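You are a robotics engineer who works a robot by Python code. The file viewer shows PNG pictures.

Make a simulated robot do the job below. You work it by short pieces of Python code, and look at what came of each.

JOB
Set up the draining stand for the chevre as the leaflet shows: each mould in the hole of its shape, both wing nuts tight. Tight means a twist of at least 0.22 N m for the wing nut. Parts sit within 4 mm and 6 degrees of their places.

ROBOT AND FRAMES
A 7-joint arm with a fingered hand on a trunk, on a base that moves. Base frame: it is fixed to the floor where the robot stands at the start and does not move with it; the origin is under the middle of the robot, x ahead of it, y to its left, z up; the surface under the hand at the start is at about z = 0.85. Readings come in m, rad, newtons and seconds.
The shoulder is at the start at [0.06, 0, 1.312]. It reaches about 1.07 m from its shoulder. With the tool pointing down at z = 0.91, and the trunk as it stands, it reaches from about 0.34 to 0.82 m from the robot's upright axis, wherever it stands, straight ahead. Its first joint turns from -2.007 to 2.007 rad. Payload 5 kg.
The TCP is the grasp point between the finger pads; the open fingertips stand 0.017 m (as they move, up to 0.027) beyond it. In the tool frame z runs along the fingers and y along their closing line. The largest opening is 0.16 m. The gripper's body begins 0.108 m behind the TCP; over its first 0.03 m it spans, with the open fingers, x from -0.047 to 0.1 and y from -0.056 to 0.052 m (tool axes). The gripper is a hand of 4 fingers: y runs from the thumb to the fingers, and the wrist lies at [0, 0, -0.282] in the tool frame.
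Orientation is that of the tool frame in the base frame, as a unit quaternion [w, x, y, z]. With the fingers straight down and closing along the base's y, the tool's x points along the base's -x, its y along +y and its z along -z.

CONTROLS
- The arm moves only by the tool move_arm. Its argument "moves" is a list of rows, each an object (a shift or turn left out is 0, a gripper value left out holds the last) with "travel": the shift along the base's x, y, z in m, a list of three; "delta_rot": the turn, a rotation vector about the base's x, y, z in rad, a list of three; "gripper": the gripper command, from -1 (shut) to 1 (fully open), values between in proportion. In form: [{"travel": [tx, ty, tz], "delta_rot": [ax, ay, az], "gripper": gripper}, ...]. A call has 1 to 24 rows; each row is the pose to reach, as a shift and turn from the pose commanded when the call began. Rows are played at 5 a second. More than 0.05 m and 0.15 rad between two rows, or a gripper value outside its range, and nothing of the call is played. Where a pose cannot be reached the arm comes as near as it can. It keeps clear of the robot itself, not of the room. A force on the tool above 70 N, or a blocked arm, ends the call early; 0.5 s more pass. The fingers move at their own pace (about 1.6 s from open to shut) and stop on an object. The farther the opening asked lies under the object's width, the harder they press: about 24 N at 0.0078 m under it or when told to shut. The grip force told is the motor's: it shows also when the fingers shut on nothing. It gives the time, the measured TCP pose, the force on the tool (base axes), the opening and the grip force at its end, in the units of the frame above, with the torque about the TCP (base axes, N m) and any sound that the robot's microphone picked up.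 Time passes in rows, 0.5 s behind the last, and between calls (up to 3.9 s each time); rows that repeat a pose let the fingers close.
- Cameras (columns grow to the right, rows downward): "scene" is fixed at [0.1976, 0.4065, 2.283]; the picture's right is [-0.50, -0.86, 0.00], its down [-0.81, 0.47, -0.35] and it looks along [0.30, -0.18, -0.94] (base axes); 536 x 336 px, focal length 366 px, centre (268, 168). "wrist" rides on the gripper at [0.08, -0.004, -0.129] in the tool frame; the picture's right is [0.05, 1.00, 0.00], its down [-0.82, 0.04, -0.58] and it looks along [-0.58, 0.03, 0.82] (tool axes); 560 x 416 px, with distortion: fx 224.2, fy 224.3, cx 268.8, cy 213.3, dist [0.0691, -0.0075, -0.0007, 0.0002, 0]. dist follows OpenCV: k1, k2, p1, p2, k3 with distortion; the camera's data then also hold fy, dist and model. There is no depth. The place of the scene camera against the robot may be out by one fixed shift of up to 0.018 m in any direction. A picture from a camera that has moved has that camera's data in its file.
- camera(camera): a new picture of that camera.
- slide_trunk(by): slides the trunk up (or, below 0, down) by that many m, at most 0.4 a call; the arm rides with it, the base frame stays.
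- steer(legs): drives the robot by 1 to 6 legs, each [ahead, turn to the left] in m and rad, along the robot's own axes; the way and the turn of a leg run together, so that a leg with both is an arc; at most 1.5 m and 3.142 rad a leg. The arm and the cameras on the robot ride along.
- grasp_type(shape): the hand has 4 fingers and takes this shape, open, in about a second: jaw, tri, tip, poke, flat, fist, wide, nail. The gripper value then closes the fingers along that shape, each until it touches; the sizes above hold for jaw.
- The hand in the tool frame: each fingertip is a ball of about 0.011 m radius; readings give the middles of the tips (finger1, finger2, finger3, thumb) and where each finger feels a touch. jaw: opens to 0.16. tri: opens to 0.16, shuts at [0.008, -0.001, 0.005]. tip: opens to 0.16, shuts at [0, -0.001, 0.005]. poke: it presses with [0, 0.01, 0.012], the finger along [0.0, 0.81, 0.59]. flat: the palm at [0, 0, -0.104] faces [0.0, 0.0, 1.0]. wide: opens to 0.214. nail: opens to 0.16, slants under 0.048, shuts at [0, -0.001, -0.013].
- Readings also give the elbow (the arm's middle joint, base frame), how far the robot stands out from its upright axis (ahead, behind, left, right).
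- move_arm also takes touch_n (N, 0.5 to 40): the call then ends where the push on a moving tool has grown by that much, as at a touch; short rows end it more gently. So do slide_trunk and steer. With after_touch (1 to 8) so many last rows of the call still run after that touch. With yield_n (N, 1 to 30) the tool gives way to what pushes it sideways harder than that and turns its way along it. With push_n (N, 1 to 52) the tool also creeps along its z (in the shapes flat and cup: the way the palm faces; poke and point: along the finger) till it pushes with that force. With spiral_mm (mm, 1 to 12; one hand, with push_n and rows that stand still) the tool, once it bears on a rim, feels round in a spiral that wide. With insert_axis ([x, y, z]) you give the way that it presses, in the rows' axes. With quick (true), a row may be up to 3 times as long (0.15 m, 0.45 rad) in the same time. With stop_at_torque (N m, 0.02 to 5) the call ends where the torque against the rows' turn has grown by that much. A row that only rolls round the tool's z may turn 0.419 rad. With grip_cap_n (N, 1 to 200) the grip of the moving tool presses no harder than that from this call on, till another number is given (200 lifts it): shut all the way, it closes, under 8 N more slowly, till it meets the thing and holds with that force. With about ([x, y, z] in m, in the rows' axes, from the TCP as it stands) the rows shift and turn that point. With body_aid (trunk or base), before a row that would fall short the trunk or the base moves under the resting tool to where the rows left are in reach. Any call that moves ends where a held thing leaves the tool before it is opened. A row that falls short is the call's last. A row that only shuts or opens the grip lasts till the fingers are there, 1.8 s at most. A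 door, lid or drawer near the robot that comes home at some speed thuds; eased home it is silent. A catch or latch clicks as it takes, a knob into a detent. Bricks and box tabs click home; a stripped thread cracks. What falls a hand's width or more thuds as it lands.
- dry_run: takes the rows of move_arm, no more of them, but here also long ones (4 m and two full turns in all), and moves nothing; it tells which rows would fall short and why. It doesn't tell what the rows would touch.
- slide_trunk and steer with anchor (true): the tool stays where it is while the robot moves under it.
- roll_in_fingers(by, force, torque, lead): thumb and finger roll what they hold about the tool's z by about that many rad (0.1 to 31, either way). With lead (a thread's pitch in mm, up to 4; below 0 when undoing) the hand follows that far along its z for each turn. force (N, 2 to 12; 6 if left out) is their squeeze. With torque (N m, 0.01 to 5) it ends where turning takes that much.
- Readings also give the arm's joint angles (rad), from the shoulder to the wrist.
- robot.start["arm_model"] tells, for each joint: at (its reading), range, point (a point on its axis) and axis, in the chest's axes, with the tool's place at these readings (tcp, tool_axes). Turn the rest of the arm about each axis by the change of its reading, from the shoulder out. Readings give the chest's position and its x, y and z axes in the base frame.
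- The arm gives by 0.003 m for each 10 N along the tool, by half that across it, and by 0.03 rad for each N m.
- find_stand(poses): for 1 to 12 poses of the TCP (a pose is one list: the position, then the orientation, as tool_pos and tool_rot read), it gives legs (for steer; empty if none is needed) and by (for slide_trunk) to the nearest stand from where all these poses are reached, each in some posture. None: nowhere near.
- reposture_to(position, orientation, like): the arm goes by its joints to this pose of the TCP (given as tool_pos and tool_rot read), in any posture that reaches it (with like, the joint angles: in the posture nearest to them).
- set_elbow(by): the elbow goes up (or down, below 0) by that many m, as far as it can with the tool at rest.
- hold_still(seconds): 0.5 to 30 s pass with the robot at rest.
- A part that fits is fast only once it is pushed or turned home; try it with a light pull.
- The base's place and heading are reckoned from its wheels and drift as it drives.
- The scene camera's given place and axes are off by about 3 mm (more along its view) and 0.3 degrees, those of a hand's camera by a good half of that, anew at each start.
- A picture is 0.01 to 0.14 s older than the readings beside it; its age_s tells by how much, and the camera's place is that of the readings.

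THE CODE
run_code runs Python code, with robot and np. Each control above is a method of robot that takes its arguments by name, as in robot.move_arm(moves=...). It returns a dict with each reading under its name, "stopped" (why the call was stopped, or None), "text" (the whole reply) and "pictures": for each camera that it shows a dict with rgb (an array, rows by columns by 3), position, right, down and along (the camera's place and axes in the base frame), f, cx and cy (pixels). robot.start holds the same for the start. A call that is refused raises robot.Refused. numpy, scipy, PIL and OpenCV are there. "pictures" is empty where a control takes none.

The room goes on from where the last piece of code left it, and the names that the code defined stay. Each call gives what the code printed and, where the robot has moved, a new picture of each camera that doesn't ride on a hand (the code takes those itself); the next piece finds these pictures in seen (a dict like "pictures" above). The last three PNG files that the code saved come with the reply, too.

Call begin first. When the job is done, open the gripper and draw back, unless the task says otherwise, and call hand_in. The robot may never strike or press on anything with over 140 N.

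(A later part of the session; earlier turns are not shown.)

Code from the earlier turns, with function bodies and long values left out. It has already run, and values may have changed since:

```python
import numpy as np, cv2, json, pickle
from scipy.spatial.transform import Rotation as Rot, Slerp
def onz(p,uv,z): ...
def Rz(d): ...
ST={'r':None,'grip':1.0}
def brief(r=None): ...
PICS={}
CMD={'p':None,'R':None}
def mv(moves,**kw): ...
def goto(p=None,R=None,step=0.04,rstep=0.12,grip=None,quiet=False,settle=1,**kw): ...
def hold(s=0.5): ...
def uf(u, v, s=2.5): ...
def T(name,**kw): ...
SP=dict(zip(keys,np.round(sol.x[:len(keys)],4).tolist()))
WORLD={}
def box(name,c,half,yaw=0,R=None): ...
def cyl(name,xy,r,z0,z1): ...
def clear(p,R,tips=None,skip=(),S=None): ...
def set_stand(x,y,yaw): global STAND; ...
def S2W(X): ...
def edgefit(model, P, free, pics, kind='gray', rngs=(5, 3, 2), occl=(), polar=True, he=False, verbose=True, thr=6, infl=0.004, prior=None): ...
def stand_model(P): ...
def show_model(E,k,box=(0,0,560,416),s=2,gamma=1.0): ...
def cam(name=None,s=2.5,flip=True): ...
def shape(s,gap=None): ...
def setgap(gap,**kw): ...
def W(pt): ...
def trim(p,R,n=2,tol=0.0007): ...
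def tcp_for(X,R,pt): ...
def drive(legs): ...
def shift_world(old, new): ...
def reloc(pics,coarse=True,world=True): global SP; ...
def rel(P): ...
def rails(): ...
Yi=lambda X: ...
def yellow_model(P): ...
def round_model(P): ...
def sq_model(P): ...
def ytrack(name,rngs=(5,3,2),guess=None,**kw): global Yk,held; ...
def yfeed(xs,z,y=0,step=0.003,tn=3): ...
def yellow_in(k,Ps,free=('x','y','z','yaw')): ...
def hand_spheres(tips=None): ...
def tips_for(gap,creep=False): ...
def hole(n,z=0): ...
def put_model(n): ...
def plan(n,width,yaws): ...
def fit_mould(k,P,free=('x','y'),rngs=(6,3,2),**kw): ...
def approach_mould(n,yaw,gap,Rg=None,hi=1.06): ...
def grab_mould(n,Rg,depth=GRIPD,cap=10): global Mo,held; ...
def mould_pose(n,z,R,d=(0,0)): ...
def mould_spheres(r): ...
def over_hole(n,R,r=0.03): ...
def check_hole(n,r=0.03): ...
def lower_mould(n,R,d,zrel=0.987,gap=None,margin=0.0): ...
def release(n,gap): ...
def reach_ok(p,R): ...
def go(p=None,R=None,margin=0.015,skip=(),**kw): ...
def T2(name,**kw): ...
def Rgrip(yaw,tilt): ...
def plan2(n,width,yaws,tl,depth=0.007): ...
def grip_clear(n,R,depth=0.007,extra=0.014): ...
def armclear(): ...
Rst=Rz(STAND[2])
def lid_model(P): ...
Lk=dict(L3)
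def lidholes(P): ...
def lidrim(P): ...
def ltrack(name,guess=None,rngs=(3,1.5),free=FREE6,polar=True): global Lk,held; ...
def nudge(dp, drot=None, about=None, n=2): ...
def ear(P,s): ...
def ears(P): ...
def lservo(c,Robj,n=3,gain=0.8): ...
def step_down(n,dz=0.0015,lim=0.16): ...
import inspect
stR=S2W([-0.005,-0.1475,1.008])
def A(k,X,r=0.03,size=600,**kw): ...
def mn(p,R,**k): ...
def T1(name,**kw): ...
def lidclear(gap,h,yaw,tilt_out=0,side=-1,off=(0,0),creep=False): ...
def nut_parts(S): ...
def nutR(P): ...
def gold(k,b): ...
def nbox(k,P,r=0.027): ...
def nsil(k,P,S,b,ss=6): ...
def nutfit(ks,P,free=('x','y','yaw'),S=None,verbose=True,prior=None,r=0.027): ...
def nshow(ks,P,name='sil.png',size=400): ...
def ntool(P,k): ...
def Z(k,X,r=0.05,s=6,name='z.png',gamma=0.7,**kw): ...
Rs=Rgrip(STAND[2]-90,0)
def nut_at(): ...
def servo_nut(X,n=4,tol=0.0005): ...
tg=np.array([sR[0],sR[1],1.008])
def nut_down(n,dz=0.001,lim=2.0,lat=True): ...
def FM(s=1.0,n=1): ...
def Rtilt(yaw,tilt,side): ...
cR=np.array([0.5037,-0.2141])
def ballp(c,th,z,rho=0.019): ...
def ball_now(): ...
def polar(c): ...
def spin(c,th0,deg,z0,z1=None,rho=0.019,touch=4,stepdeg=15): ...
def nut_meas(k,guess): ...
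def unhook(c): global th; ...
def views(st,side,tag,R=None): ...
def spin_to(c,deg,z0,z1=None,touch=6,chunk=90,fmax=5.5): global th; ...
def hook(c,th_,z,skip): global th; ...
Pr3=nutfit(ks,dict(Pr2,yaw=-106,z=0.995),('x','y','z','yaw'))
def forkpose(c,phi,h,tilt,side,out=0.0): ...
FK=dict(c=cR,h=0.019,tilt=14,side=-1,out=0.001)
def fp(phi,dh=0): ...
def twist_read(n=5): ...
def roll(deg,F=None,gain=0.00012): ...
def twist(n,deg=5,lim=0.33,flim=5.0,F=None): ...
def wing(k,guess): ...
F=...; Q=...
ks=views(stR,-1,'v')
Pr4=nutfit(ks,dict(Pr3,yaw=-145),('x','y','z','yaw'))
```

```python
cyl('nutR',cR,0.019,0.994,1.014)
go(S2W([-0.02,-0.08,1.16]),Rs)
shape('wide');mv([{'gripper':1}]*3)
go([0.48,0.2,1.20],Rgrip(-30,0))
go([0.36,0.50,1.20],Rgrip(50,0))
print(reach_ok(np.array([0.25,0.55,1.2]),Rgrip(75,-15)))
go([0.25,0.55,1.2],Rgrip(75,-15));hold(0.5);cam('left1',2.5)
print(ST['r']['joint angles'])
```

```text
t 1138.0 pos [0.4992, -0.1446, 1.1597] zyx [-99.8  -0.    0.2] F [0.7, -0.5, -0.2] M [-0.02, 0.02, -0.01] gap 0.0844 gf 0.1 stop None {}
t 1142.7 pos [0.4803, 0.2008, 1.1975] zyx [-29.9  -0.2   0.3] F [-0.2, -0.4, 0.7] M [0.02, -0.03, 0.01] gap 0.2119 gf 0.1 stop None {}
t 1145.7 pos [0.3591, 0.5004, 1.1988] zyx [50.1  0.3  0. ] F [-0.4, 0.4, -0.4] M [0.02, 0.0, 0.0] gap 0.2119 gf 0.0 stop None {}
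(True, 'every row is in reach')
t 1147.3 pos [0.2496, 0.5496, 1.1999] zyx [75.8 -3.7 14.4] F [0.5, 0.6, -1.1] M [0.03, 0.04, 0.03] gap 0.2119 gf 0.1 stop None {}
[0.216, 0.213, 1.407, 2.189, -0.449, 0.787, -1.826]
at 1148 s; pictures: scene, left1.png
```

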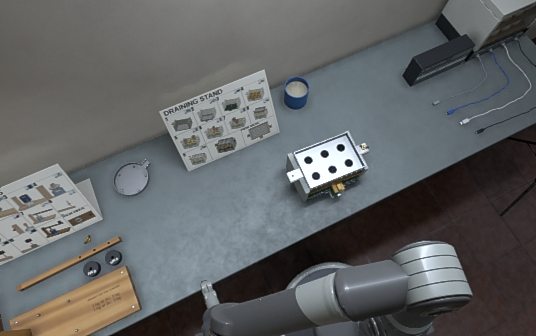

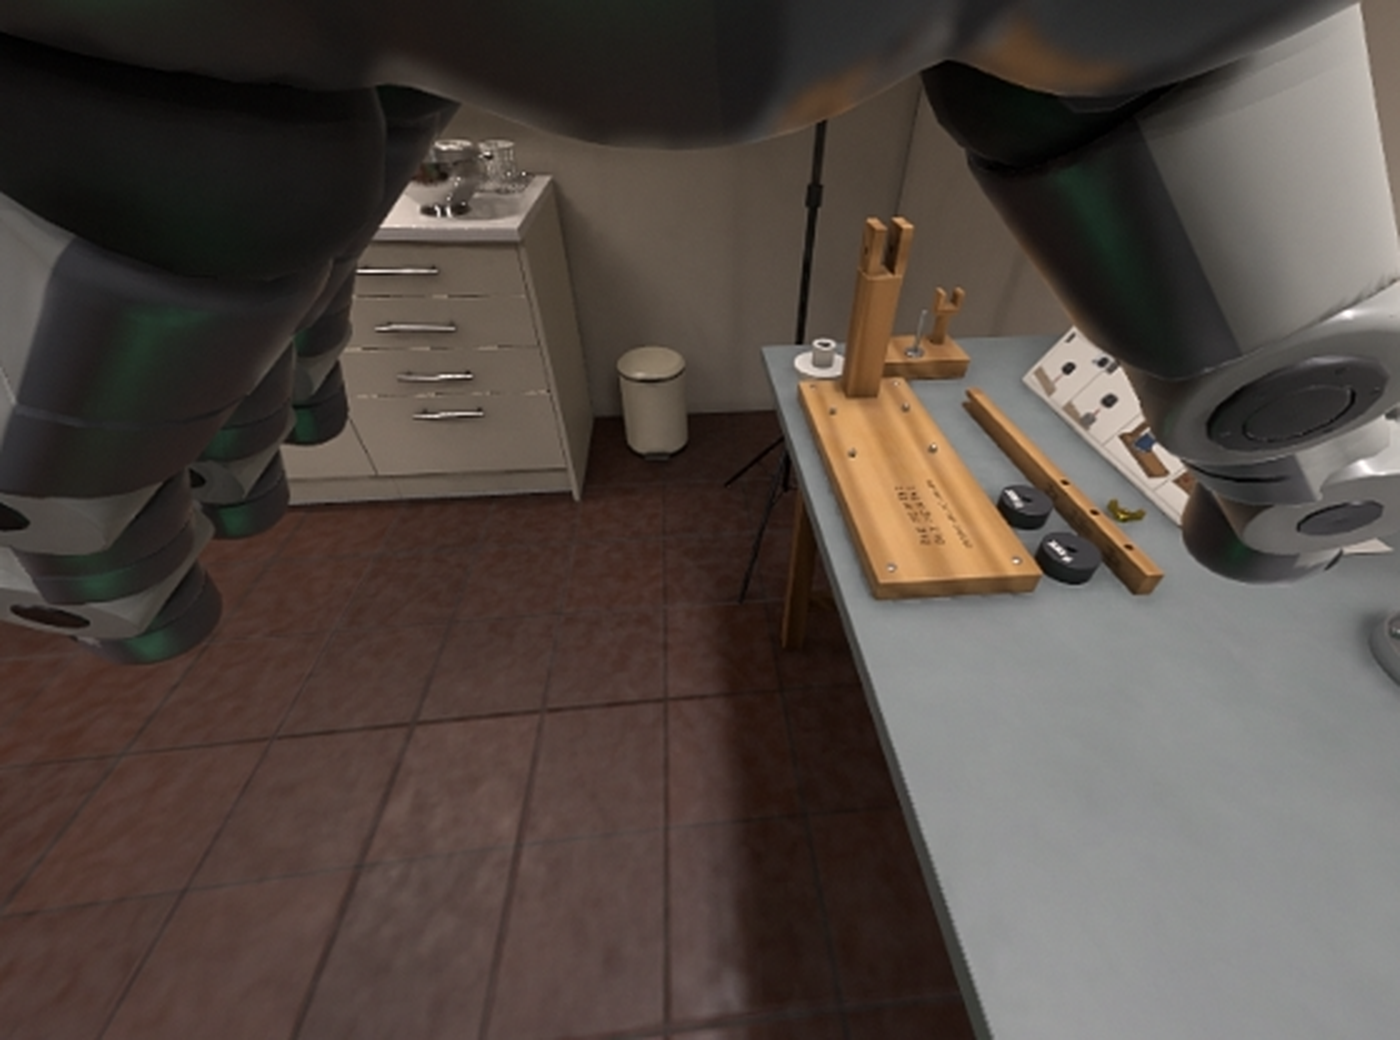

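```python
P_=PICS['left1']
for n,uv,z in [('trestle',(792,648),0),('tripod',(741,600),0),('tripod2',(727,485),0),('nut',(1127,516),0.856),('post',(862,397),0.877),('boardFR',(875,598),0.852),('boardBR',(1032,591),0.852),('barR',(1143,594),0.852),('barL',(965,405),0.852),('w1',(1066,575),0.852),('w2',(1024,522),0.852),('leafL',(1022,380),0.852),('leafR',(1183,525),0.852),('edge',(985,1035),0.852),('edge2',(762,348),0.852),('cab',(578,498),0)]:
    print(n,onz(P_,uf(*uv,2.5),z))
for k in ['board','w1','w2','bar','leaf2']: print(k,WORLD[k][:3],WORLD[k][3:] if WORLD[k][0]=='c' else WORLD[k][3].as_euler('ZYX',degrees=True))
print(ST['r']['stands out'],ST['r']['elbow'])
```

```text
trestle [0.6136 1.3216 0.    ]
tripod [0.5142 1.5157 0.    ]
tripod2 [0.59   2.0722 0.    ]
nut [0.8048 0.8498 0.856 ]
post [0.5933 1.1481 0.877 ]
boardFR [0.4639 0.7895 0.852 ]
boardBR [0.6279 0.7678 0.852 ]
barR [0.7351 0.7438 0.852 ]
barL [0.7624 1.1329 0.852 ]
w1 [0.677  0.7815 0.852 ]
w2 [0.6856 0.8667 0.852 ]
leafL [0.8965 1.1887 0.852 ]
leafR [0.8597 0.8274 0.852 ]
edge [0.3908 0.4764 0.852 ]
edge2 [0.503  1.3986 0.852 ]
cab [ 0.0427  2.102  -0.    ]
board ('b', array([0.5588, 1.0222, 0.868 ]), array([0.09, 0.25, 0.02])) [-6.3841  0.      0.    ]
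w1 ('c', array([0.6825, 0.7959]), 0.03) (0.85, 0.87)
w2 ('c', array([0.6891, 0.8807]), 0.03) (0.85, 0.87)
bar ('b', array([0.7453, 0.9344, 0.86  ]), array([0.012, 0.2  , 0.012])) [-4.3841  0.      0.    ]
leaf2 ('b', array([0.9473, 0.976 , 0.98  ]), array([0.1  , 0.215, 0.14 ])) [-6.3841  0.      0.    ]
[0.389, 0.302, 0.48, 0.345] [0.1241, 0.1565, 1.6723]
at 1148 s; pictures: none, as the robot has not moved
```

```python
go([0.36,0.40,1.22],Rgrip(30,0),quiet=True)
go([0.43,0.14,1.24],Rgrip(-5,0));print(ST['r']['joint angles'],ST['r']['stands out'],ST['r']['elbow'])
bx,by,bh=ST['r']['robot x, y, heading'];tx,ty=0.13,0.57
a=np.arctan2(ty-by,tx-bx);d=np.hypot(ty-by,tx-bx);print(a,d)
drive([[0,float(a-bh)],[float(d),0]]);
```

```text
t 1151.6 pos [0.4321, 0.1412, 1.2411] zyx [-4.5 -0.   0.1] F [0.0, 0.3, 0.6] M [-0.03, 0.0, 0.01] gap 0.2118 gf 0.1 stop None {}
[0.784, 0.014, 0.845, 2.084, -0.349, 1.234, -1.838] [0.519, 0.302, 0.345, 0.345] [0.0704, 0.1404, 1.6863]
1.204902861023222 0.44859498436785933
base [0.1419, 0.554, 1.163] stop None tool [0.3041, 0.9914, 1.2405] [0.518, 0.302, 0.345, 0.345]
at 1158 s; pictures: scene
```

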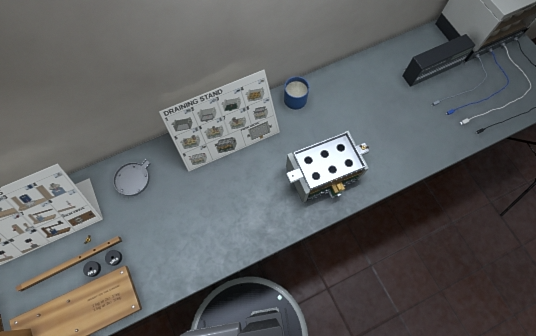

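```python
drive([[0,float(-0.2-ST['r']['robot x, y, heading'][2])]])
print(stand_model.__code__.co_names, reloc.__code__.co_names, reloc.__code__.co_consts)
go([0.56,0.20,1.14],Rgrip(-80,0),margin=0.05);hold(0.5);cam('rl1',2.5)
go([0.42,0.12,1.12],Rgrip(-50,0),margin=0.05);hold(0.5);cam('rl2',0)
print(ST['r']['joint angles'])
E=stand_model(SP)
try:
    show_model(E,'rl2').save('m.png')
except Exception as e: print(e)
```

```text
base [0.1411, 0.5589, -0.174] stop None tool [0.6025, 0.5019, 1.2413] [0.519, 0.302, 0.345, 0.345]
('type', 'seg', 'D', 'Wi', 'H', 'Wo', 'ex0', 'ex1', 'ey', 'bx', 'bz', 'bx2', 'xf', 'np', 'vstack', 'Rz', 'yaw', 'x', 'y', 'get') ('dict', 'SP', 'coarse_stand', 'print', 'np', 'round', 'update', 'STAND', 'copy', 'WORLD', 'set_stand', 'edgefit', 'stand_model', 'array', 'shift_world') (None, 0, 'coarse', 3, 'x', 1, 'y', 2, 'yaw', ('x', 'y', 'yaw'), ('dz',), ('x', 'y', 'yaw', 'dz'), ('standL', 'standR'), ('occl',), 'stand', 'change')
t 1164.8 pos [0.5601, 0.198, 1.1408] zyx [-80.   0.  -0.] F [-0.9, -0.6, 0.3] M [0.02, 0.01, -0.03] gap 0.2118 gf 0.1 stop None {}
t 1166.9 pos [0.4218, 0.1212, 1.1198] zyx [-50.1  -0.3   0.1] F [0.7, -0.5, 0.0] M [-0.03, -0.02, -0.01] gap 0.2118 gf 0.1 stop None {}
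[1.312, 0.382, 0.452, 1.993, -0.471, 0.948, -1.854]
at 1167 s; pictures: scene, rl1.png, m.png
```

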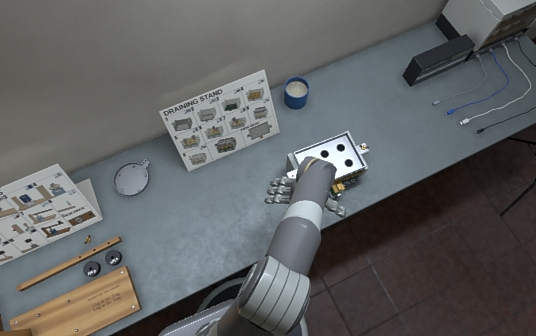

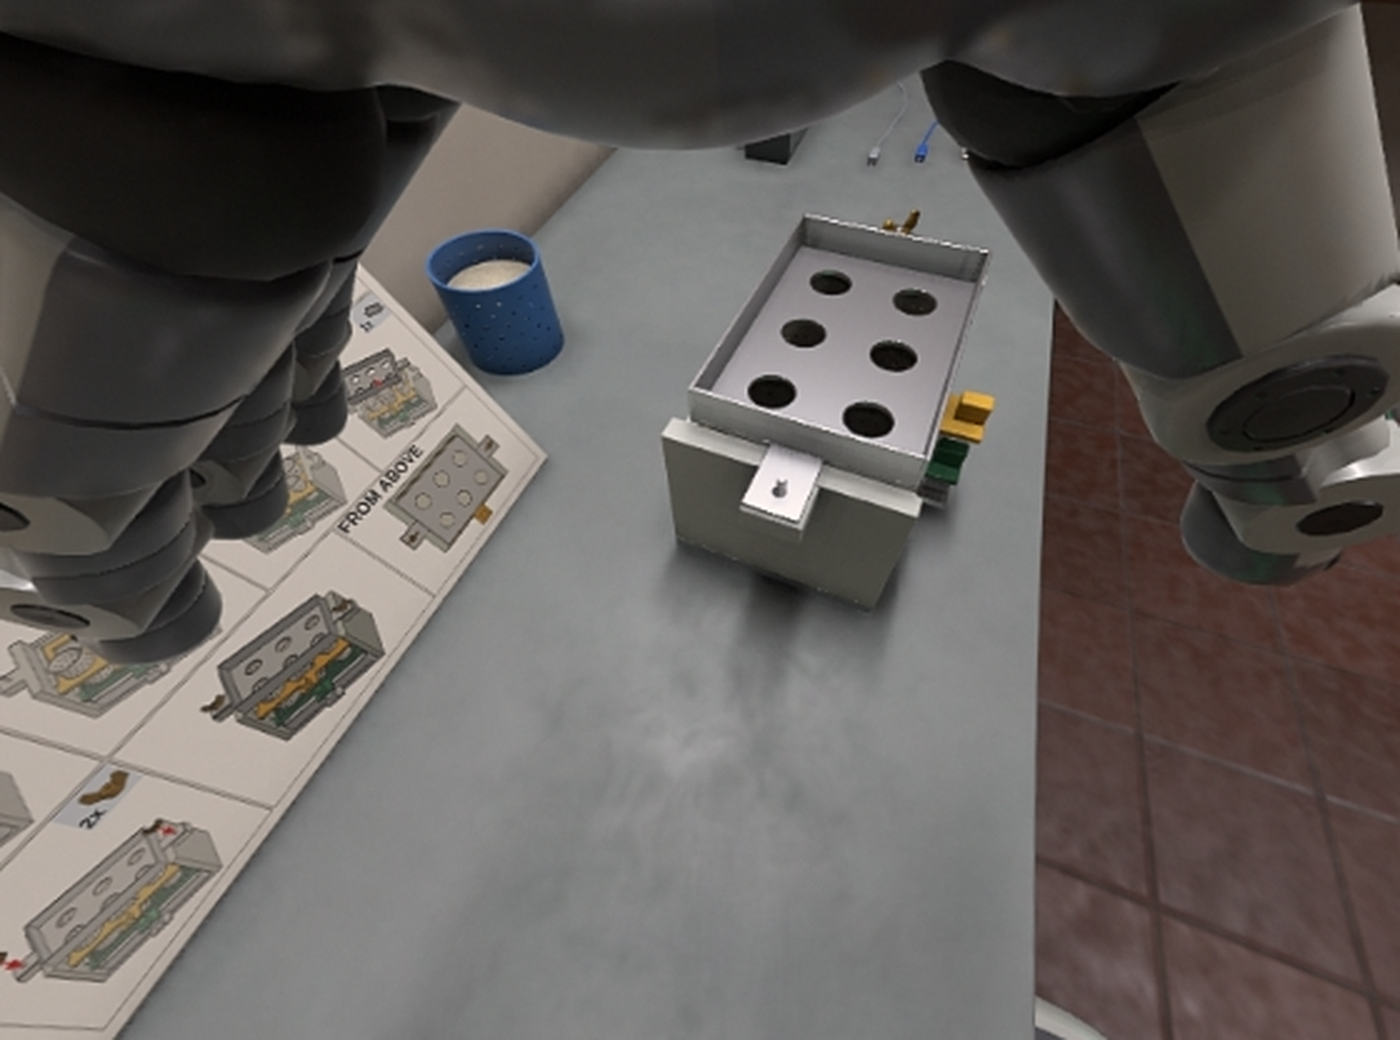

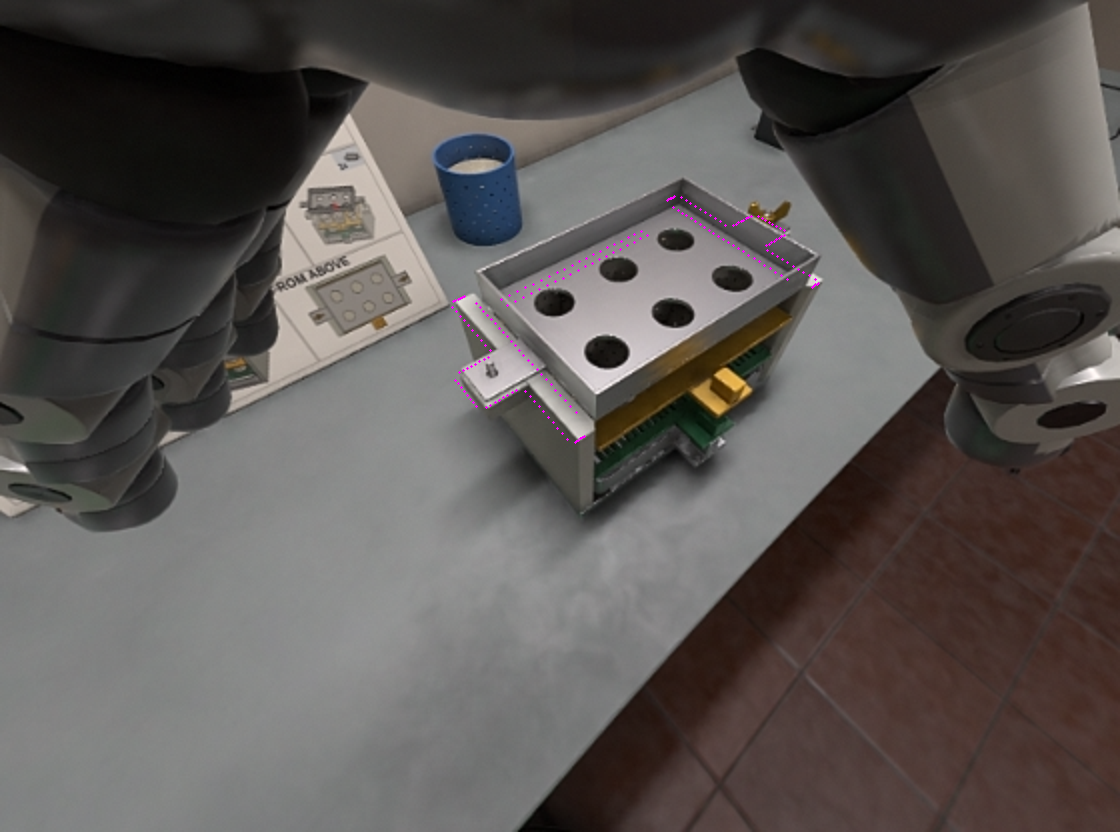

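```python
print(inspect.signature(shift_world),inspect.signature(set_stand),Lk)
c0=S2W([-0.005,0,0.9945])
L0=edgefit(lidholes,dict(Lk,x=c0[0],y=c0[1],z=0.9945,yaw=STAND[2],pitch=0,roll=0),['x','y','z','yaw'],['lid_up','earL2'],rngs=(4,2,1.5),infl=0.002)
L1=edgefit(lidholes,dict(L0),['x','y','z','yaw'],['rl1','rl2'],rngs=(5,3,1.5),infl=0.002)
print(STAND)
go([0.52,0.40,1.18],Rgrip(-20,0),quiet=True)
go([0.74,0.70,1.16],Rgrip(0,0),margin=0.04);hold(0.5);cam('n2a',2.5)
```

```text
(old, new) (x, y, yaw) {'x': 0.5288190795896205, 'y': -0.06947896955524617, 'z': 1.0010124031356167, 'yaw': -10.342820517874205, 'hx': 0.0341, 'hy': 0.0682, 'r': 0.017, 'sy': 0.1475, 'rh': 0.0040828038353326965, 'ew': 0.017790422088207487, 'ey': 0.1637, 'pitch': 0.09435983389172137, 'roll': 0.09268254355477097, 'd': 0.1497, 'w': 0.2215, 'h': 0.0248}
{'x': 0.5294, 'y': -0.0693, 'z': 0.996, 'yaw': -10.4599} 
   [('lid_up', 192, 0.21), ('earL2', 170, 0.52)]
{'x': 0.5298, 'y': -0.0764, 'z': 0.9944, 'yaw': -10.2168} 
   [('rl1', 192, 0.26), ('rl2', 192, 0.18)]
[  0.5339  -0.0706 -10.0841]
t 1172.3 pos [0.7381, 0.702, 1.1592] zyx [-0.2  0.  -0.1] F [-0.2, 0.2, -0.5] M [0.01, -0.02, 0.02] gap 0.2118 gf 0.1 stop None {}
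at 1173 s; pictures: scene, n2a.png
```

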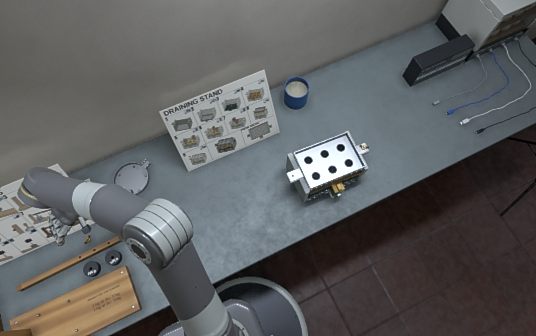

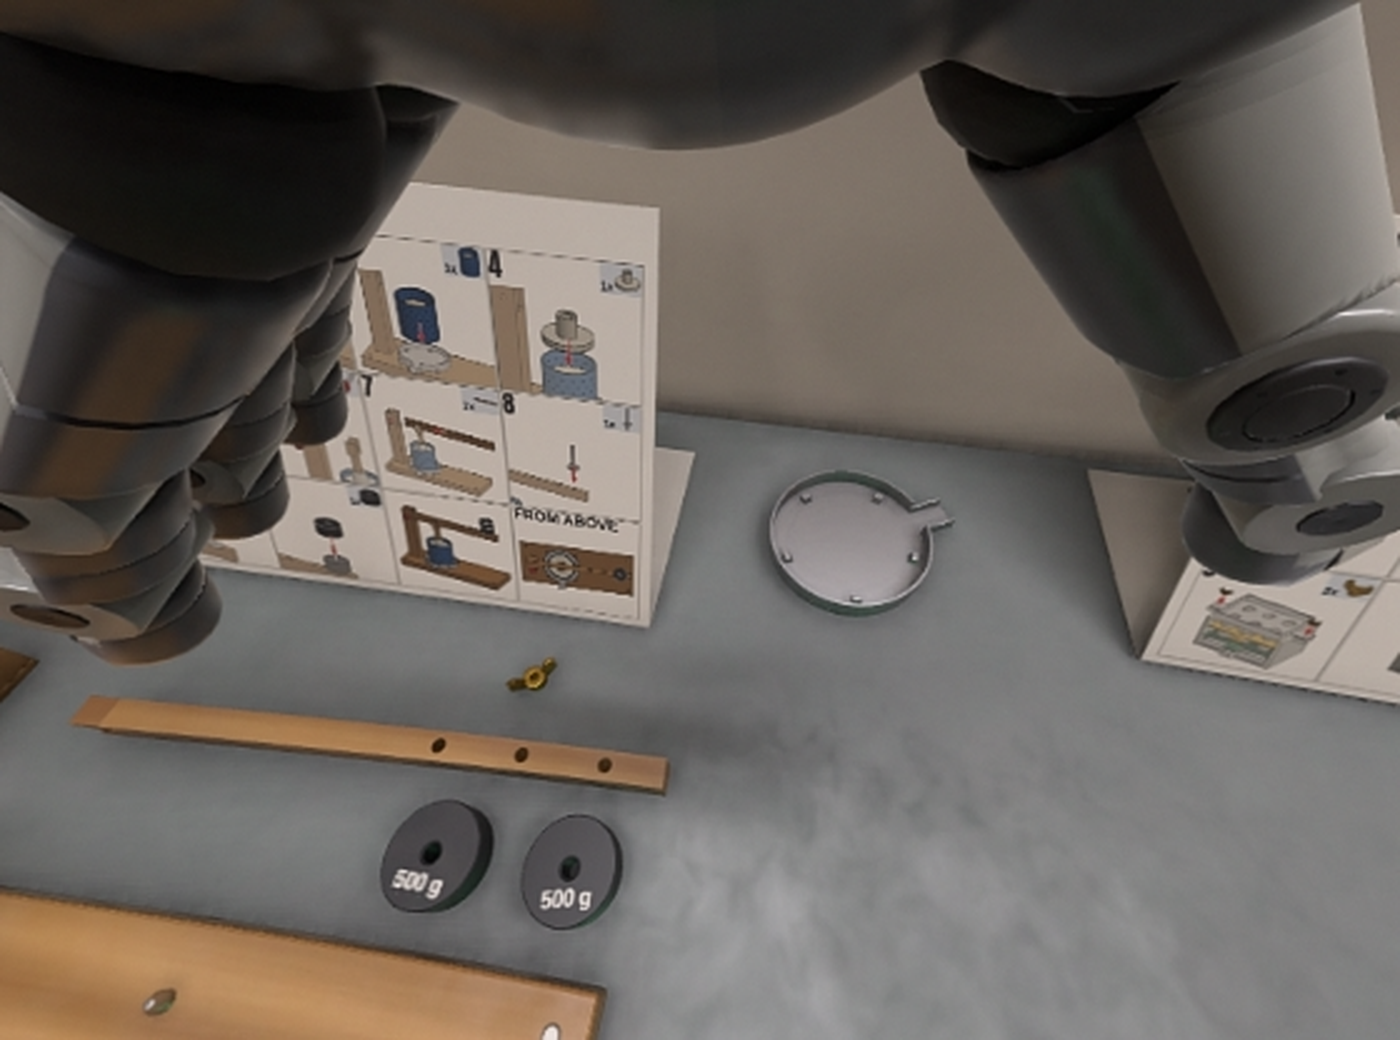

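```python
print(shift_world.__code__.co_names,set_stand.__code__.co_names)
old=STAND.copy();dy=L1['yaw']-L0['yaw']
new=np.r_[Rz(dy).apply([old[0]-L0['x'],old[1]-L0['y'],0])[:2]+[L1['x'],L1['y']],old[2]+dy]
print(WORLD['lid'][1],WORLD['studL'][1],WORLD['blue'][1])
shift_world(old,new);set_stand(*new);Rst=Rz(STAND[2]);SP.update(x=new[0],y=new[1],yaw=new[2])
print(STAND,WORLD['lid'][1],WORLD['studL'][1],WORLD['blue'][1],WORLD['nutR'][1],S2W([-0.005,0.1475,1.008]))
go([0.76,0.86,1.06],Rgrip(0,0),margin=0.03);hold(0.5);cam('n2b',2.5)
go([0.76,0.66,1.04],Rgrip(35,0),margin=0.03);hold(0.5);cam('n2c',2.5)
```

```text
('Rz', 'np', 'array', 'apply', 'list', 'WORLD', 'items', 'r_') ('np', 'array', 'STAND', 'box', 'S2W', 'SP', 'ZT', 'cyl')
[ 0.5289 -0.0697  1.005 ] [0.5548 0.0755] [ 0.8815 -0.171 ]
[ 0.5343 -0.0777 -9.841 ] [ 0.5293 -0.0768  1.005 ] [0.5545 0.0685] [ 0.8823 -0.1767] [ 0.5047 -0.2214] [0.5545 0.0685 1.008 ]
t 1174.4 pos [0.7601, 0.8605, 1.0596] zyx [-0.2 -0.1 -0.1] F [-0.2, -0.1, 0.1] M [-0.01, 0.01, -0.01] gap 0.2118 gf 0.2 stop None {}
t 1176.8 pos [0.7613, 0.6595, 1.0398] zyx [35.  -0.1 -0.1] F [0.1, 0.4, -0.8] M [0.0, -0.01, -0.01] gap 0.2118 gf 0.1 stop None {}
at 1177 s; pictures: scene, n2b.png, n2c.png
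```

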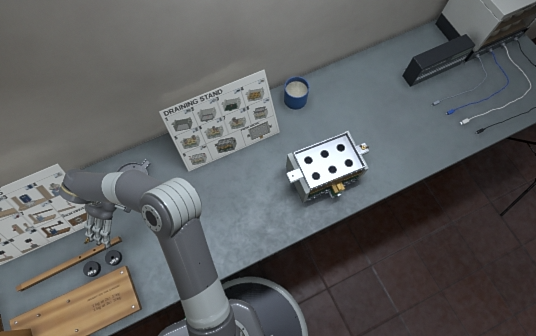

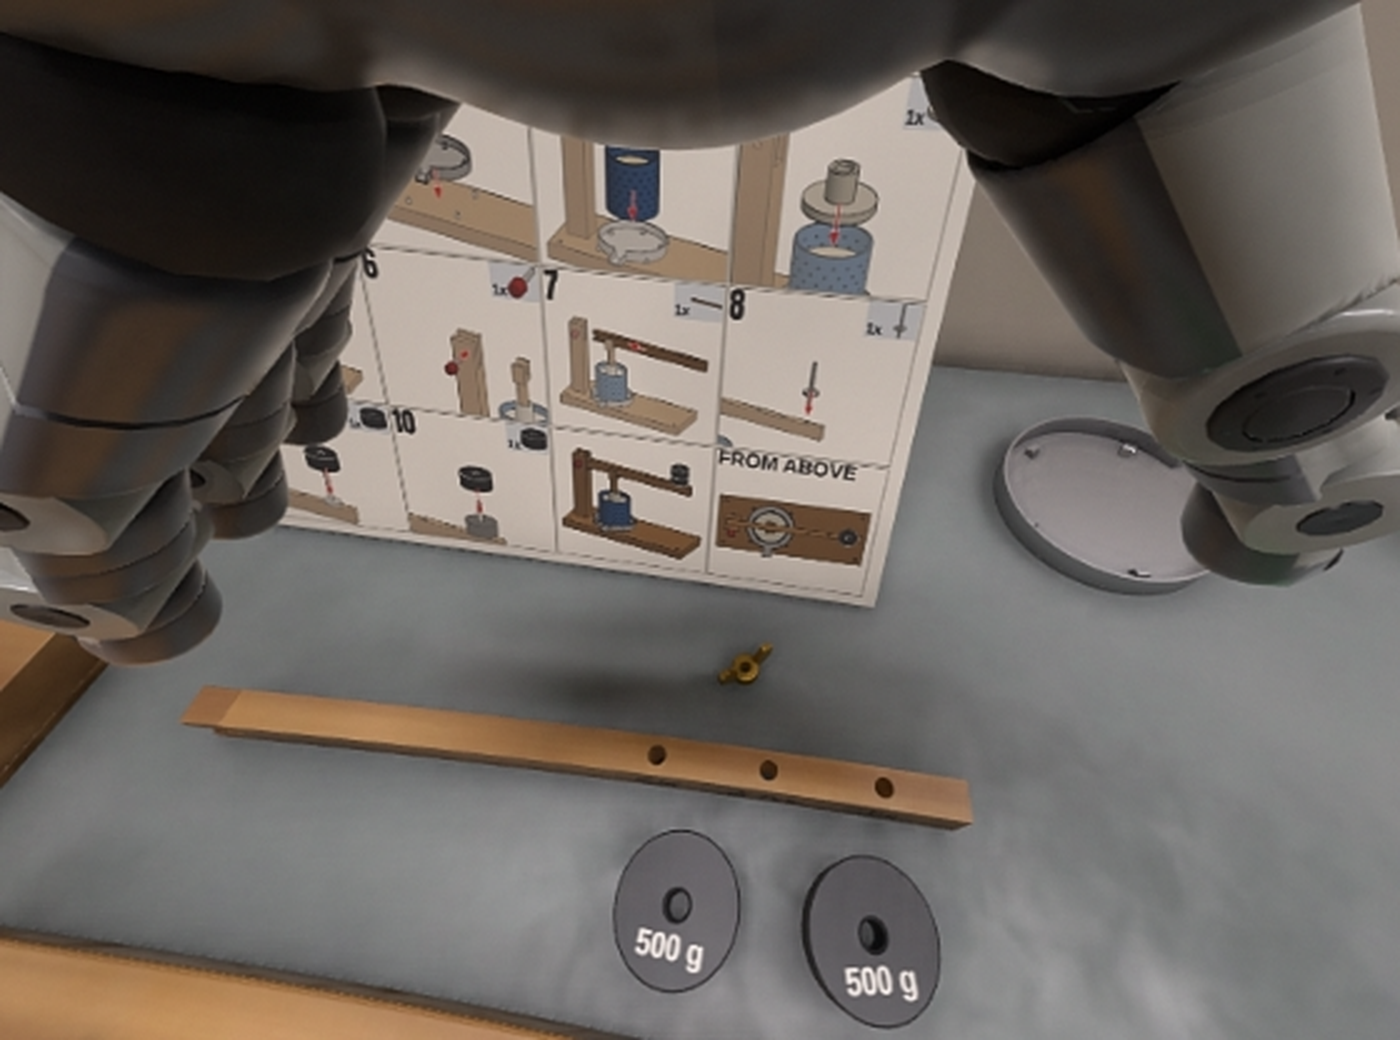

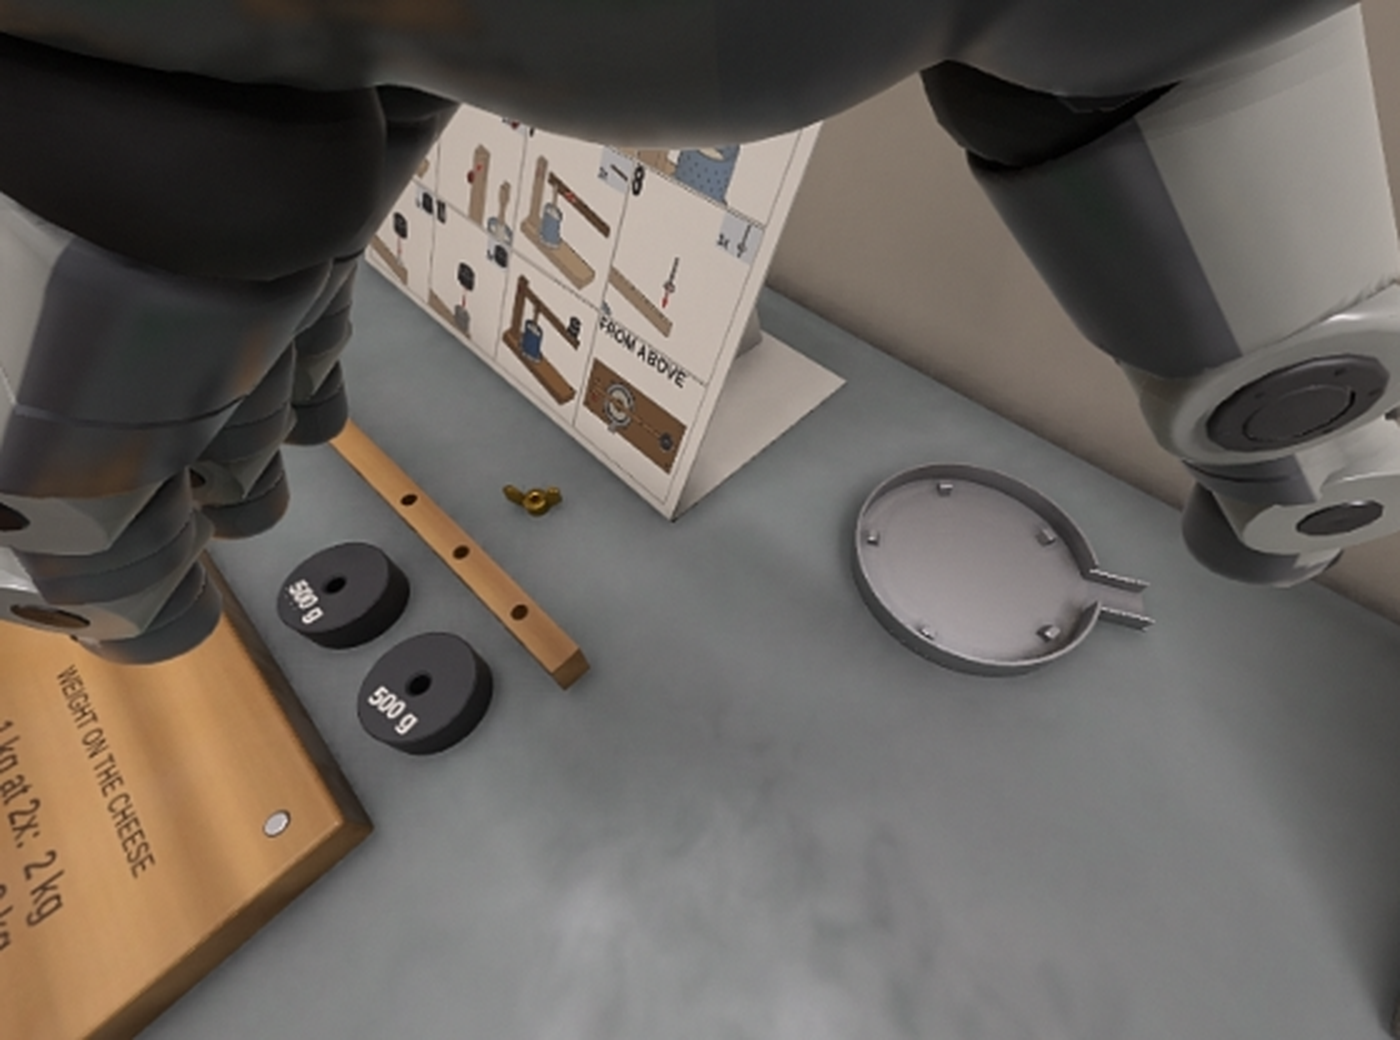

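```python
lf=T('leaf foot R',n2a=(649,627),n2b=(874,607),n2c=(672,521))
la=T('leaf row3 R',n2a=(641,522),n2b=(889,466),n2c=(706,383))
lb=T('leaf row2 R',n2a=(643,405),n2b=(926,299),n2c=(764,228))
lc=T('leaf col',n2a=(400,586),n2b=(556,554),n2c=(497,358))
h1=T('barhole1',n2a=(604,765),n2b=(884,787),n2c=(519,611))
h3=T('barhole3',n2a=(438,745),n2b=(657,754),n2c=(408,499))
w1=T('w1',n2a=(570,867),n2b=(873,934),n2c=(419,683))
w2=T('w2',n2a=(431,852),n2b=(677,904),n2c=(334,584))
nh=T('nut',n2a=(534,677),n2b=(745,668),n2c=(536,498))
dish=onz(PICS['n2c'],uf(978,562,2.5),0.865);print(dish)
Pn2=nutfit(['n2a','n2b','n2c'],dict(x=nh[0],y=nh[1],z=nh[2]-0.008,yaw=125,pitch=0,roll=0),('x','y','z','yaw'))
nshow(['n2a','n2b','n2c'],Pn2)
```

```text
leaf foot R [0.8424 0.768  0.8538] [[-0.2, 0.4], [0.1, -0.2], [0.3, -0.1]]
leaf row3 R [0.8885 0.772  0.9397] [[0.7, 0.6], [-0.5, -0.3], [-0.2, -0.6]]
leaf row2 R [0.9334 0.7671 1.0146] [[0.6, 0.2], [-0.3, -1.1], [-0.7, 0.6]]
leaf col [0.8692 0.9778 0.8607] [[0.1, 1.1], [-0.3, 0.5], [0.8, -1.3]]
barhole1 [0.7346 0.781  0.8808] [[0.1, 0.5], [-0.1, -0.4], [0.1, -0.3]]
barhole3 [0.7433 0.8931 0.8808] [[0.1, 0.5], [-0.1, -0.6], [-0.1, -0.1]]
w1 [0.6795 0.792  0.8766] [[0.2, 0.3], [-0.2, -0.3], [-0.0, -0.3]]
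w2 [0.6849 0.8772 0.8767] [[0.1, 0.4], [-0.1, -0.5], [-0.1, -0.1]]
nut [0.7974 0.8495 0.8586] [[0.0, 0.6], [-0.1, 0.1], [0.4, -0.6]]
[0.9302 0.5954 0.865 ]
{'x': 0.7978, 'y': 0.85, 'z': 0.8501, 'yaw': 126.0, 'pitch': 0.0, 'roll': 0.0} res 4.6
at 1177 s; pictures: sil.png
```

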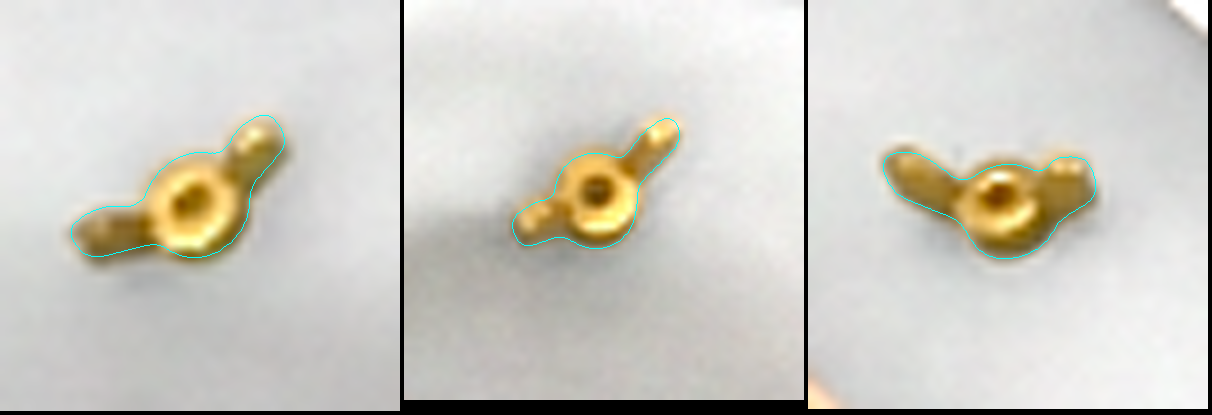

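```python
u=np.array([np.cos(np.radians(83.9)),np.sin(np.radians(83.9)),0]);v=(lb-lf);v-=u*(v@u);v/=np.linalg.norm(v);n_=np.cross(u,v);print(v,n_,(lc-lf)@n_,(la-lf)@n_)
box('leaf2',lf+u*0.215+v*0.15+n_*np.sign(n_[0])*0.008,[0.217,0.15,0.01],R=Rot.from_matrix(np.c_[u,v,n_]))
box('leaf2foot',lf+u*0.215+np.array([0.09,-0.0096,0]),[0.09,0.217,0.003],83.9-90)
ba=np.degrees(np.arctan2(*(h3-h1)[[1,0]]));ub=(h3-h1)/np.linalg.norm(h3-h1)
box('bar',np.r_[(h1+ub*0.16)[:2],0.866],[0.011,0.202,0.016],ba-90)
cyl('w1',w1[:2],0.031,0.85,0.878);cyl('w2',w2[:2],0.031,0.85,0.878);cyl('dish',dish[:2],0.07,0.85,0.872)
box('post',[0.595,1.17,1.02],[0.03,0.03,0.17],-6)
print(WORLD['table'])
N2=np.array([Pn2['x'],Pn2['y'],0.8505])
tp=tips_for(0.05)
for phi in (80,84,88,92):
    R=Rgrip(phi-90,0)
    print('nudge',phi,[mn(ballp(N2,a,0.8665,0.0215)-R.apply(tp[3]),R,tips=tp,skip=('table',)) for a in (10,-20,-55)])
for phi in (70,75,80,85,90):
    R=Rgrip(phi-90,0);p=tcp_for([N2[0],N2[1],0.8705],R,[0,-0.001,0])
    print('pinch',phi,mn(p,R,tips=tips_for(0.048),skip=('table',)),mn(p,R,tips=tips_for(0.034,True),skip=('table',)),reach_ok(p,R))
```

```text
[ 0.4879 -0.0521  0.8714] [ 0.8664 -0.0926 -0.4906] 0.0004618338581257344 -0.002576008858080352
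('b', array([ 0.6553, -0.0393,  0.83  ]), array([0.325, 2.   , 0.02 ]), Rotation.from_matrix(array([[ 0.9937,  0.1122,  0.    ],
                            [-0.1122,  0.9937, -0.    ],
                            [-0.    ,  0.    ,  1.    ]])))
nudge 80 [('leaf2', -0.0049), ('leaf2', -0.0051), ('leaf2', 0.0008)]
nudge 84 [('leaf2', 0.0049), ('leaf2', 0.0047), ('leaf2', 0.0106)]
nudge 88 [('leaf2', 0.0149), ('leaf2', 0.0147), ('bar', 0.0126)]
nudge 92 [('bar', 0.0087), ('bar', 0.0086), ('bar', 0.0017)]
pinch 70 ('leaf2', -0.0029) ('leaf2', -0.0054) (True, 'every row is in reach')
pinch 75 ('leaf2', 0.006) ('leaf2', 0.0011) (True, 'every row is in reach')
pinch 80 ('leaf2', 0.0153) ('leaf2', 0.0079) (True, 'every row is in reach')
pinch 85 ('bar', 0.0072) ('bar', 0.0053) (True, 'every row is in reach')
pinch 90 ('bar', -0.0032) ('bar', -0.0025) (True, 'every row is in reach')
at 1177 s; pictures: scene
```

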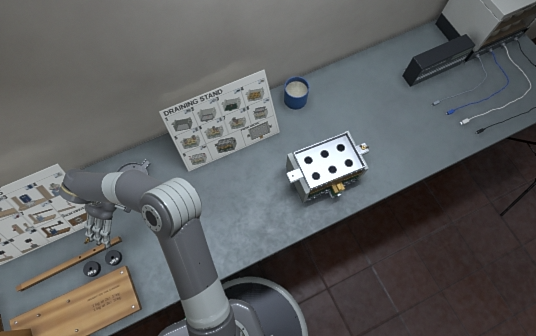

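```python
def top3(p,R,**k):
    c=clear(np.array(p,float),R,**k);return [(n,round(c[n]*1000)) for n in sorted(c,key=c.get)[:3]]
for phi in (-110,-100,-95,-90,-85,-80,-70,-54):
    R=Rgrip(phi-90,0);p=tcp_for([N2[0],N2[1],0.8705],R,[0,-0.001,0])
    print('pinch',phi,top3(p,R,tips=tips_for(0.048),skip=('table',)),top3(p,R,tips=tips_for(0.034,True),skip=('table',)),reach_ok(p,R)[0])
for phi in (-110,-100,-90,-80):
    R=Rgrip(phi-90,0)
    print('thumb',phi,[mn(ballp(N2,a,0.8665,0.0215)-R.apply(tp[3]),R,tips=tp,skip=('table',)) for a in (190,160,125)])
    print('fing',phi,[mn(ballp(N2,a,0.8655,0.0195)-R.apply(tp[1]),R,tips=tp,skip=('table',)) for a in (10,-20,-55)])
```

```text
pinch -110 [('bar', -8), ('leaf2', 22), ('w1', 27)] [('bar', -18), ('w1', 18), ('leaf2', 22)] False
pinch -100 [('bar', -2), ('leaf2', 19), ('leaf2foot', 39)] [('bar', -4), ('leaf2', 19), ('leaf2foot', 24)] False
pinch -95 [('bar', 8), ('leaf2', 19), ('leaf2foot', 42)] [('bar', 4), ('leaf2', 16), ('leaf2foot', 17)] False
pinch -90 [('bar', 18), ('leaf2', 20), ('leaf2foot', 39)] [('leaf2', 8), ('leaf2foot', 9), ('bar', 11)] False
pinch -85 [('leaf2', 20), ('bar', 26), ('leaf2foot', 36)] [('leaf2', 0), ('leaf2foot', 2), ('bar', 19)] False
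pinch -80 [('leaf2', 15), ('bar', 22), ('leaf2foot', 33)] [('leaf2', -7), ('leaf2foot', -2), ('bar', 23)] False
pinch -70 [('leaf2', -3), ('bar', 14), ('leaf2foot', 24)] [('leaf2', -19), ('leaf2foot', -3), ('bar', 16)] False
pinch -54 [('leaf2', -24), ('bar', 2), ('leaf2foot', 16)] [('leaf2', -22), ('leaf2foot', -3), ('bar', 5)] True
thumb -110 [('bar', -0.0096), ('bar', -0.0095), ('bar', -0.0031)]
fing -110 [('leaf2', -0.0019), ('leaf2', -0.0021), ('bar', -0.0034)]
thumb -100 [('bar', 0.0045), ('bar', 0.0046), ('bar', 0.0116)]
fing -100 [('leaf2', 0.0015), ('leaf2', 0.0013), ('leaf2', 0.0066)]
thumb -90 [('bar', 0.0122), ('bar', 0.0123), ('bar', 0.0193)]
fing -90 [('leaf2', -0.0012), ('leaf2', 0.0041), ('leaf2', 0.0122)]
thumb -80 [('bar', 0.01), ('bar', 0.0101), ('bar', 0.0171)]
fing -80 [('leaf2', -0.0138), ('leaf2', -0.0095), ('leaf2', 0.0011)]
at 1177 s; pictures: scene
```

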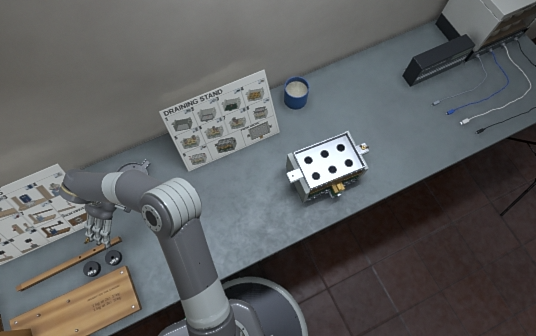

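```python
go([0.76,0.80,1.08],Rgrip(-2,0),margin=0.03,quiet=True)
shape('tip',0.05);hold(0.5);tips=np.array(ST['r']['fingertips']);print(tips)
Rk=Rgrip(-2,0);thumb=tips[3].copy()
def tpose(a,z,rho=0.0215): return ballp(N2,a,z,rho)-Rk.apply(thumb)
go(tpose(10,0.98),Rk,margin=0.02,quiet=True)
go(tpose(10,0.91),Rk,margin=0.012,step=0.02,touch_n=4);print(trim(tpose(10,0.91),Rk));cam('n2d',2.5)
Q=nutfit(['n2d'],Pn2);Pn2=nutfit(['n2a','n2b','n2c','n2d'],Pn2,('x','y','z','yaw'))
```

```text
[[ 0.0304  0.1253 -0.0144]
 [-0.0006  0.0344  0.0063]
 [-0.0302  0.1242 -0.0141]
 [-0.0001 -0.0376  0.0044]]
t 1188.0 pos [0.8194, 0.8916, 0.9143] zyx [-2.1  0.  -0. ] F [-0.5, -0.5, 0.0] M [0.0, 0.0, -0.01] gap 0.0511 gf 0.1 stop None {}
[ 0.0007 -0.0006  0.0003]
{'x': 0.7982, 'y': 0.8495, 'z': 0.8501, 'yaw': 125.3, 'pitch': 0.0, 'roll': 0.0} res 13.1
{'x': 0.7979, 'y': 0.8497, 'z': 0.8505, 'yaw': 125.5, 'pitch': 0.0, 'roll': 0.0} res 7.2
at 1188 s; pictures: scene, n2d.png
```

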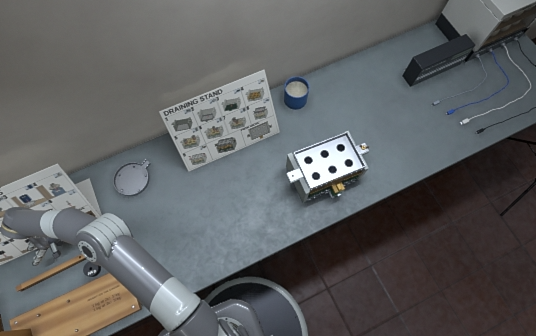

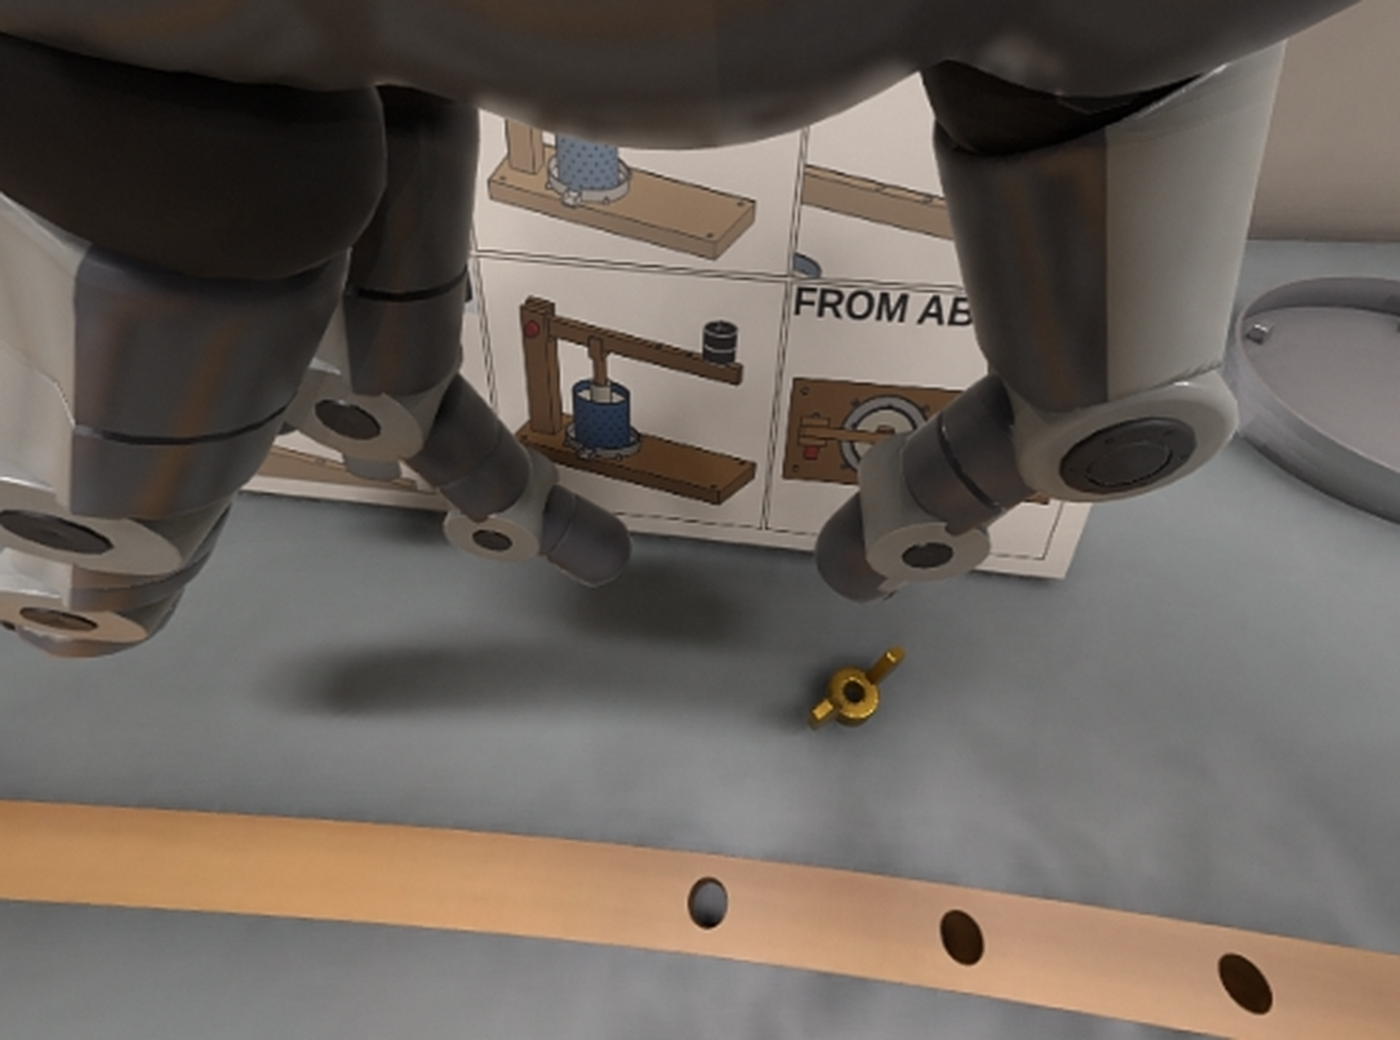

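```python
r=go(tpose(10,0.868),Rk,margin=0.002,step=0.007,touch_n=3);print(W(thumb)-N2)
def sweep(angs,z=0.868,rho=0.0225):
    p0=CMD['p'].copy()
    r=mv([{'travel':(tpose(a,z,rho)-p0).tolist()} for a in angs],touch_n=3);hold(0.5);brief()
    d=W(thumb)-N2;print('thumb',np.round(d*1000,1),np.degrees(np.arctan2(d[1],d[0])))
sweep([0,-10,-20,-28,-35,-35])
cam('n2e',0);Q=nutfit(['n2e'],dict(Pn2,yaw=105));Z('n2e',N2,0.05,7);nshow(['n2e'],Q)
```

```text
t 1190.6 pos [0.8209, 0.892, 0.8726] zyx [-2.1  0.  -0. ] F [-0.3, 0.1, 0.4] M [0.02, 0.01, -0.01] gap 0.0511 gf 0.0 stop None {}
[0.0219 0.0044 0.0177]
t 1192.5 pos [0.8189, 0.8757, 0.8717] zyx [-1.9 -0.1 -0. ] F [-0.6, 0.8, 0.0] M [0.03, -0.04, -0.02] gap 0.0511 gf 0.0 stop None {}
thumb [ 20.  -11.9  16.8] -30.723601727751348
{'x': 0.7978, 'y': 0.8475, 'z': 0.8505, 'yaw': 112.3, 'pitch': 0.0, 'roll': 0.0} res 65.7
at 1193 s; pictures: scene, z.png, sil.png
```

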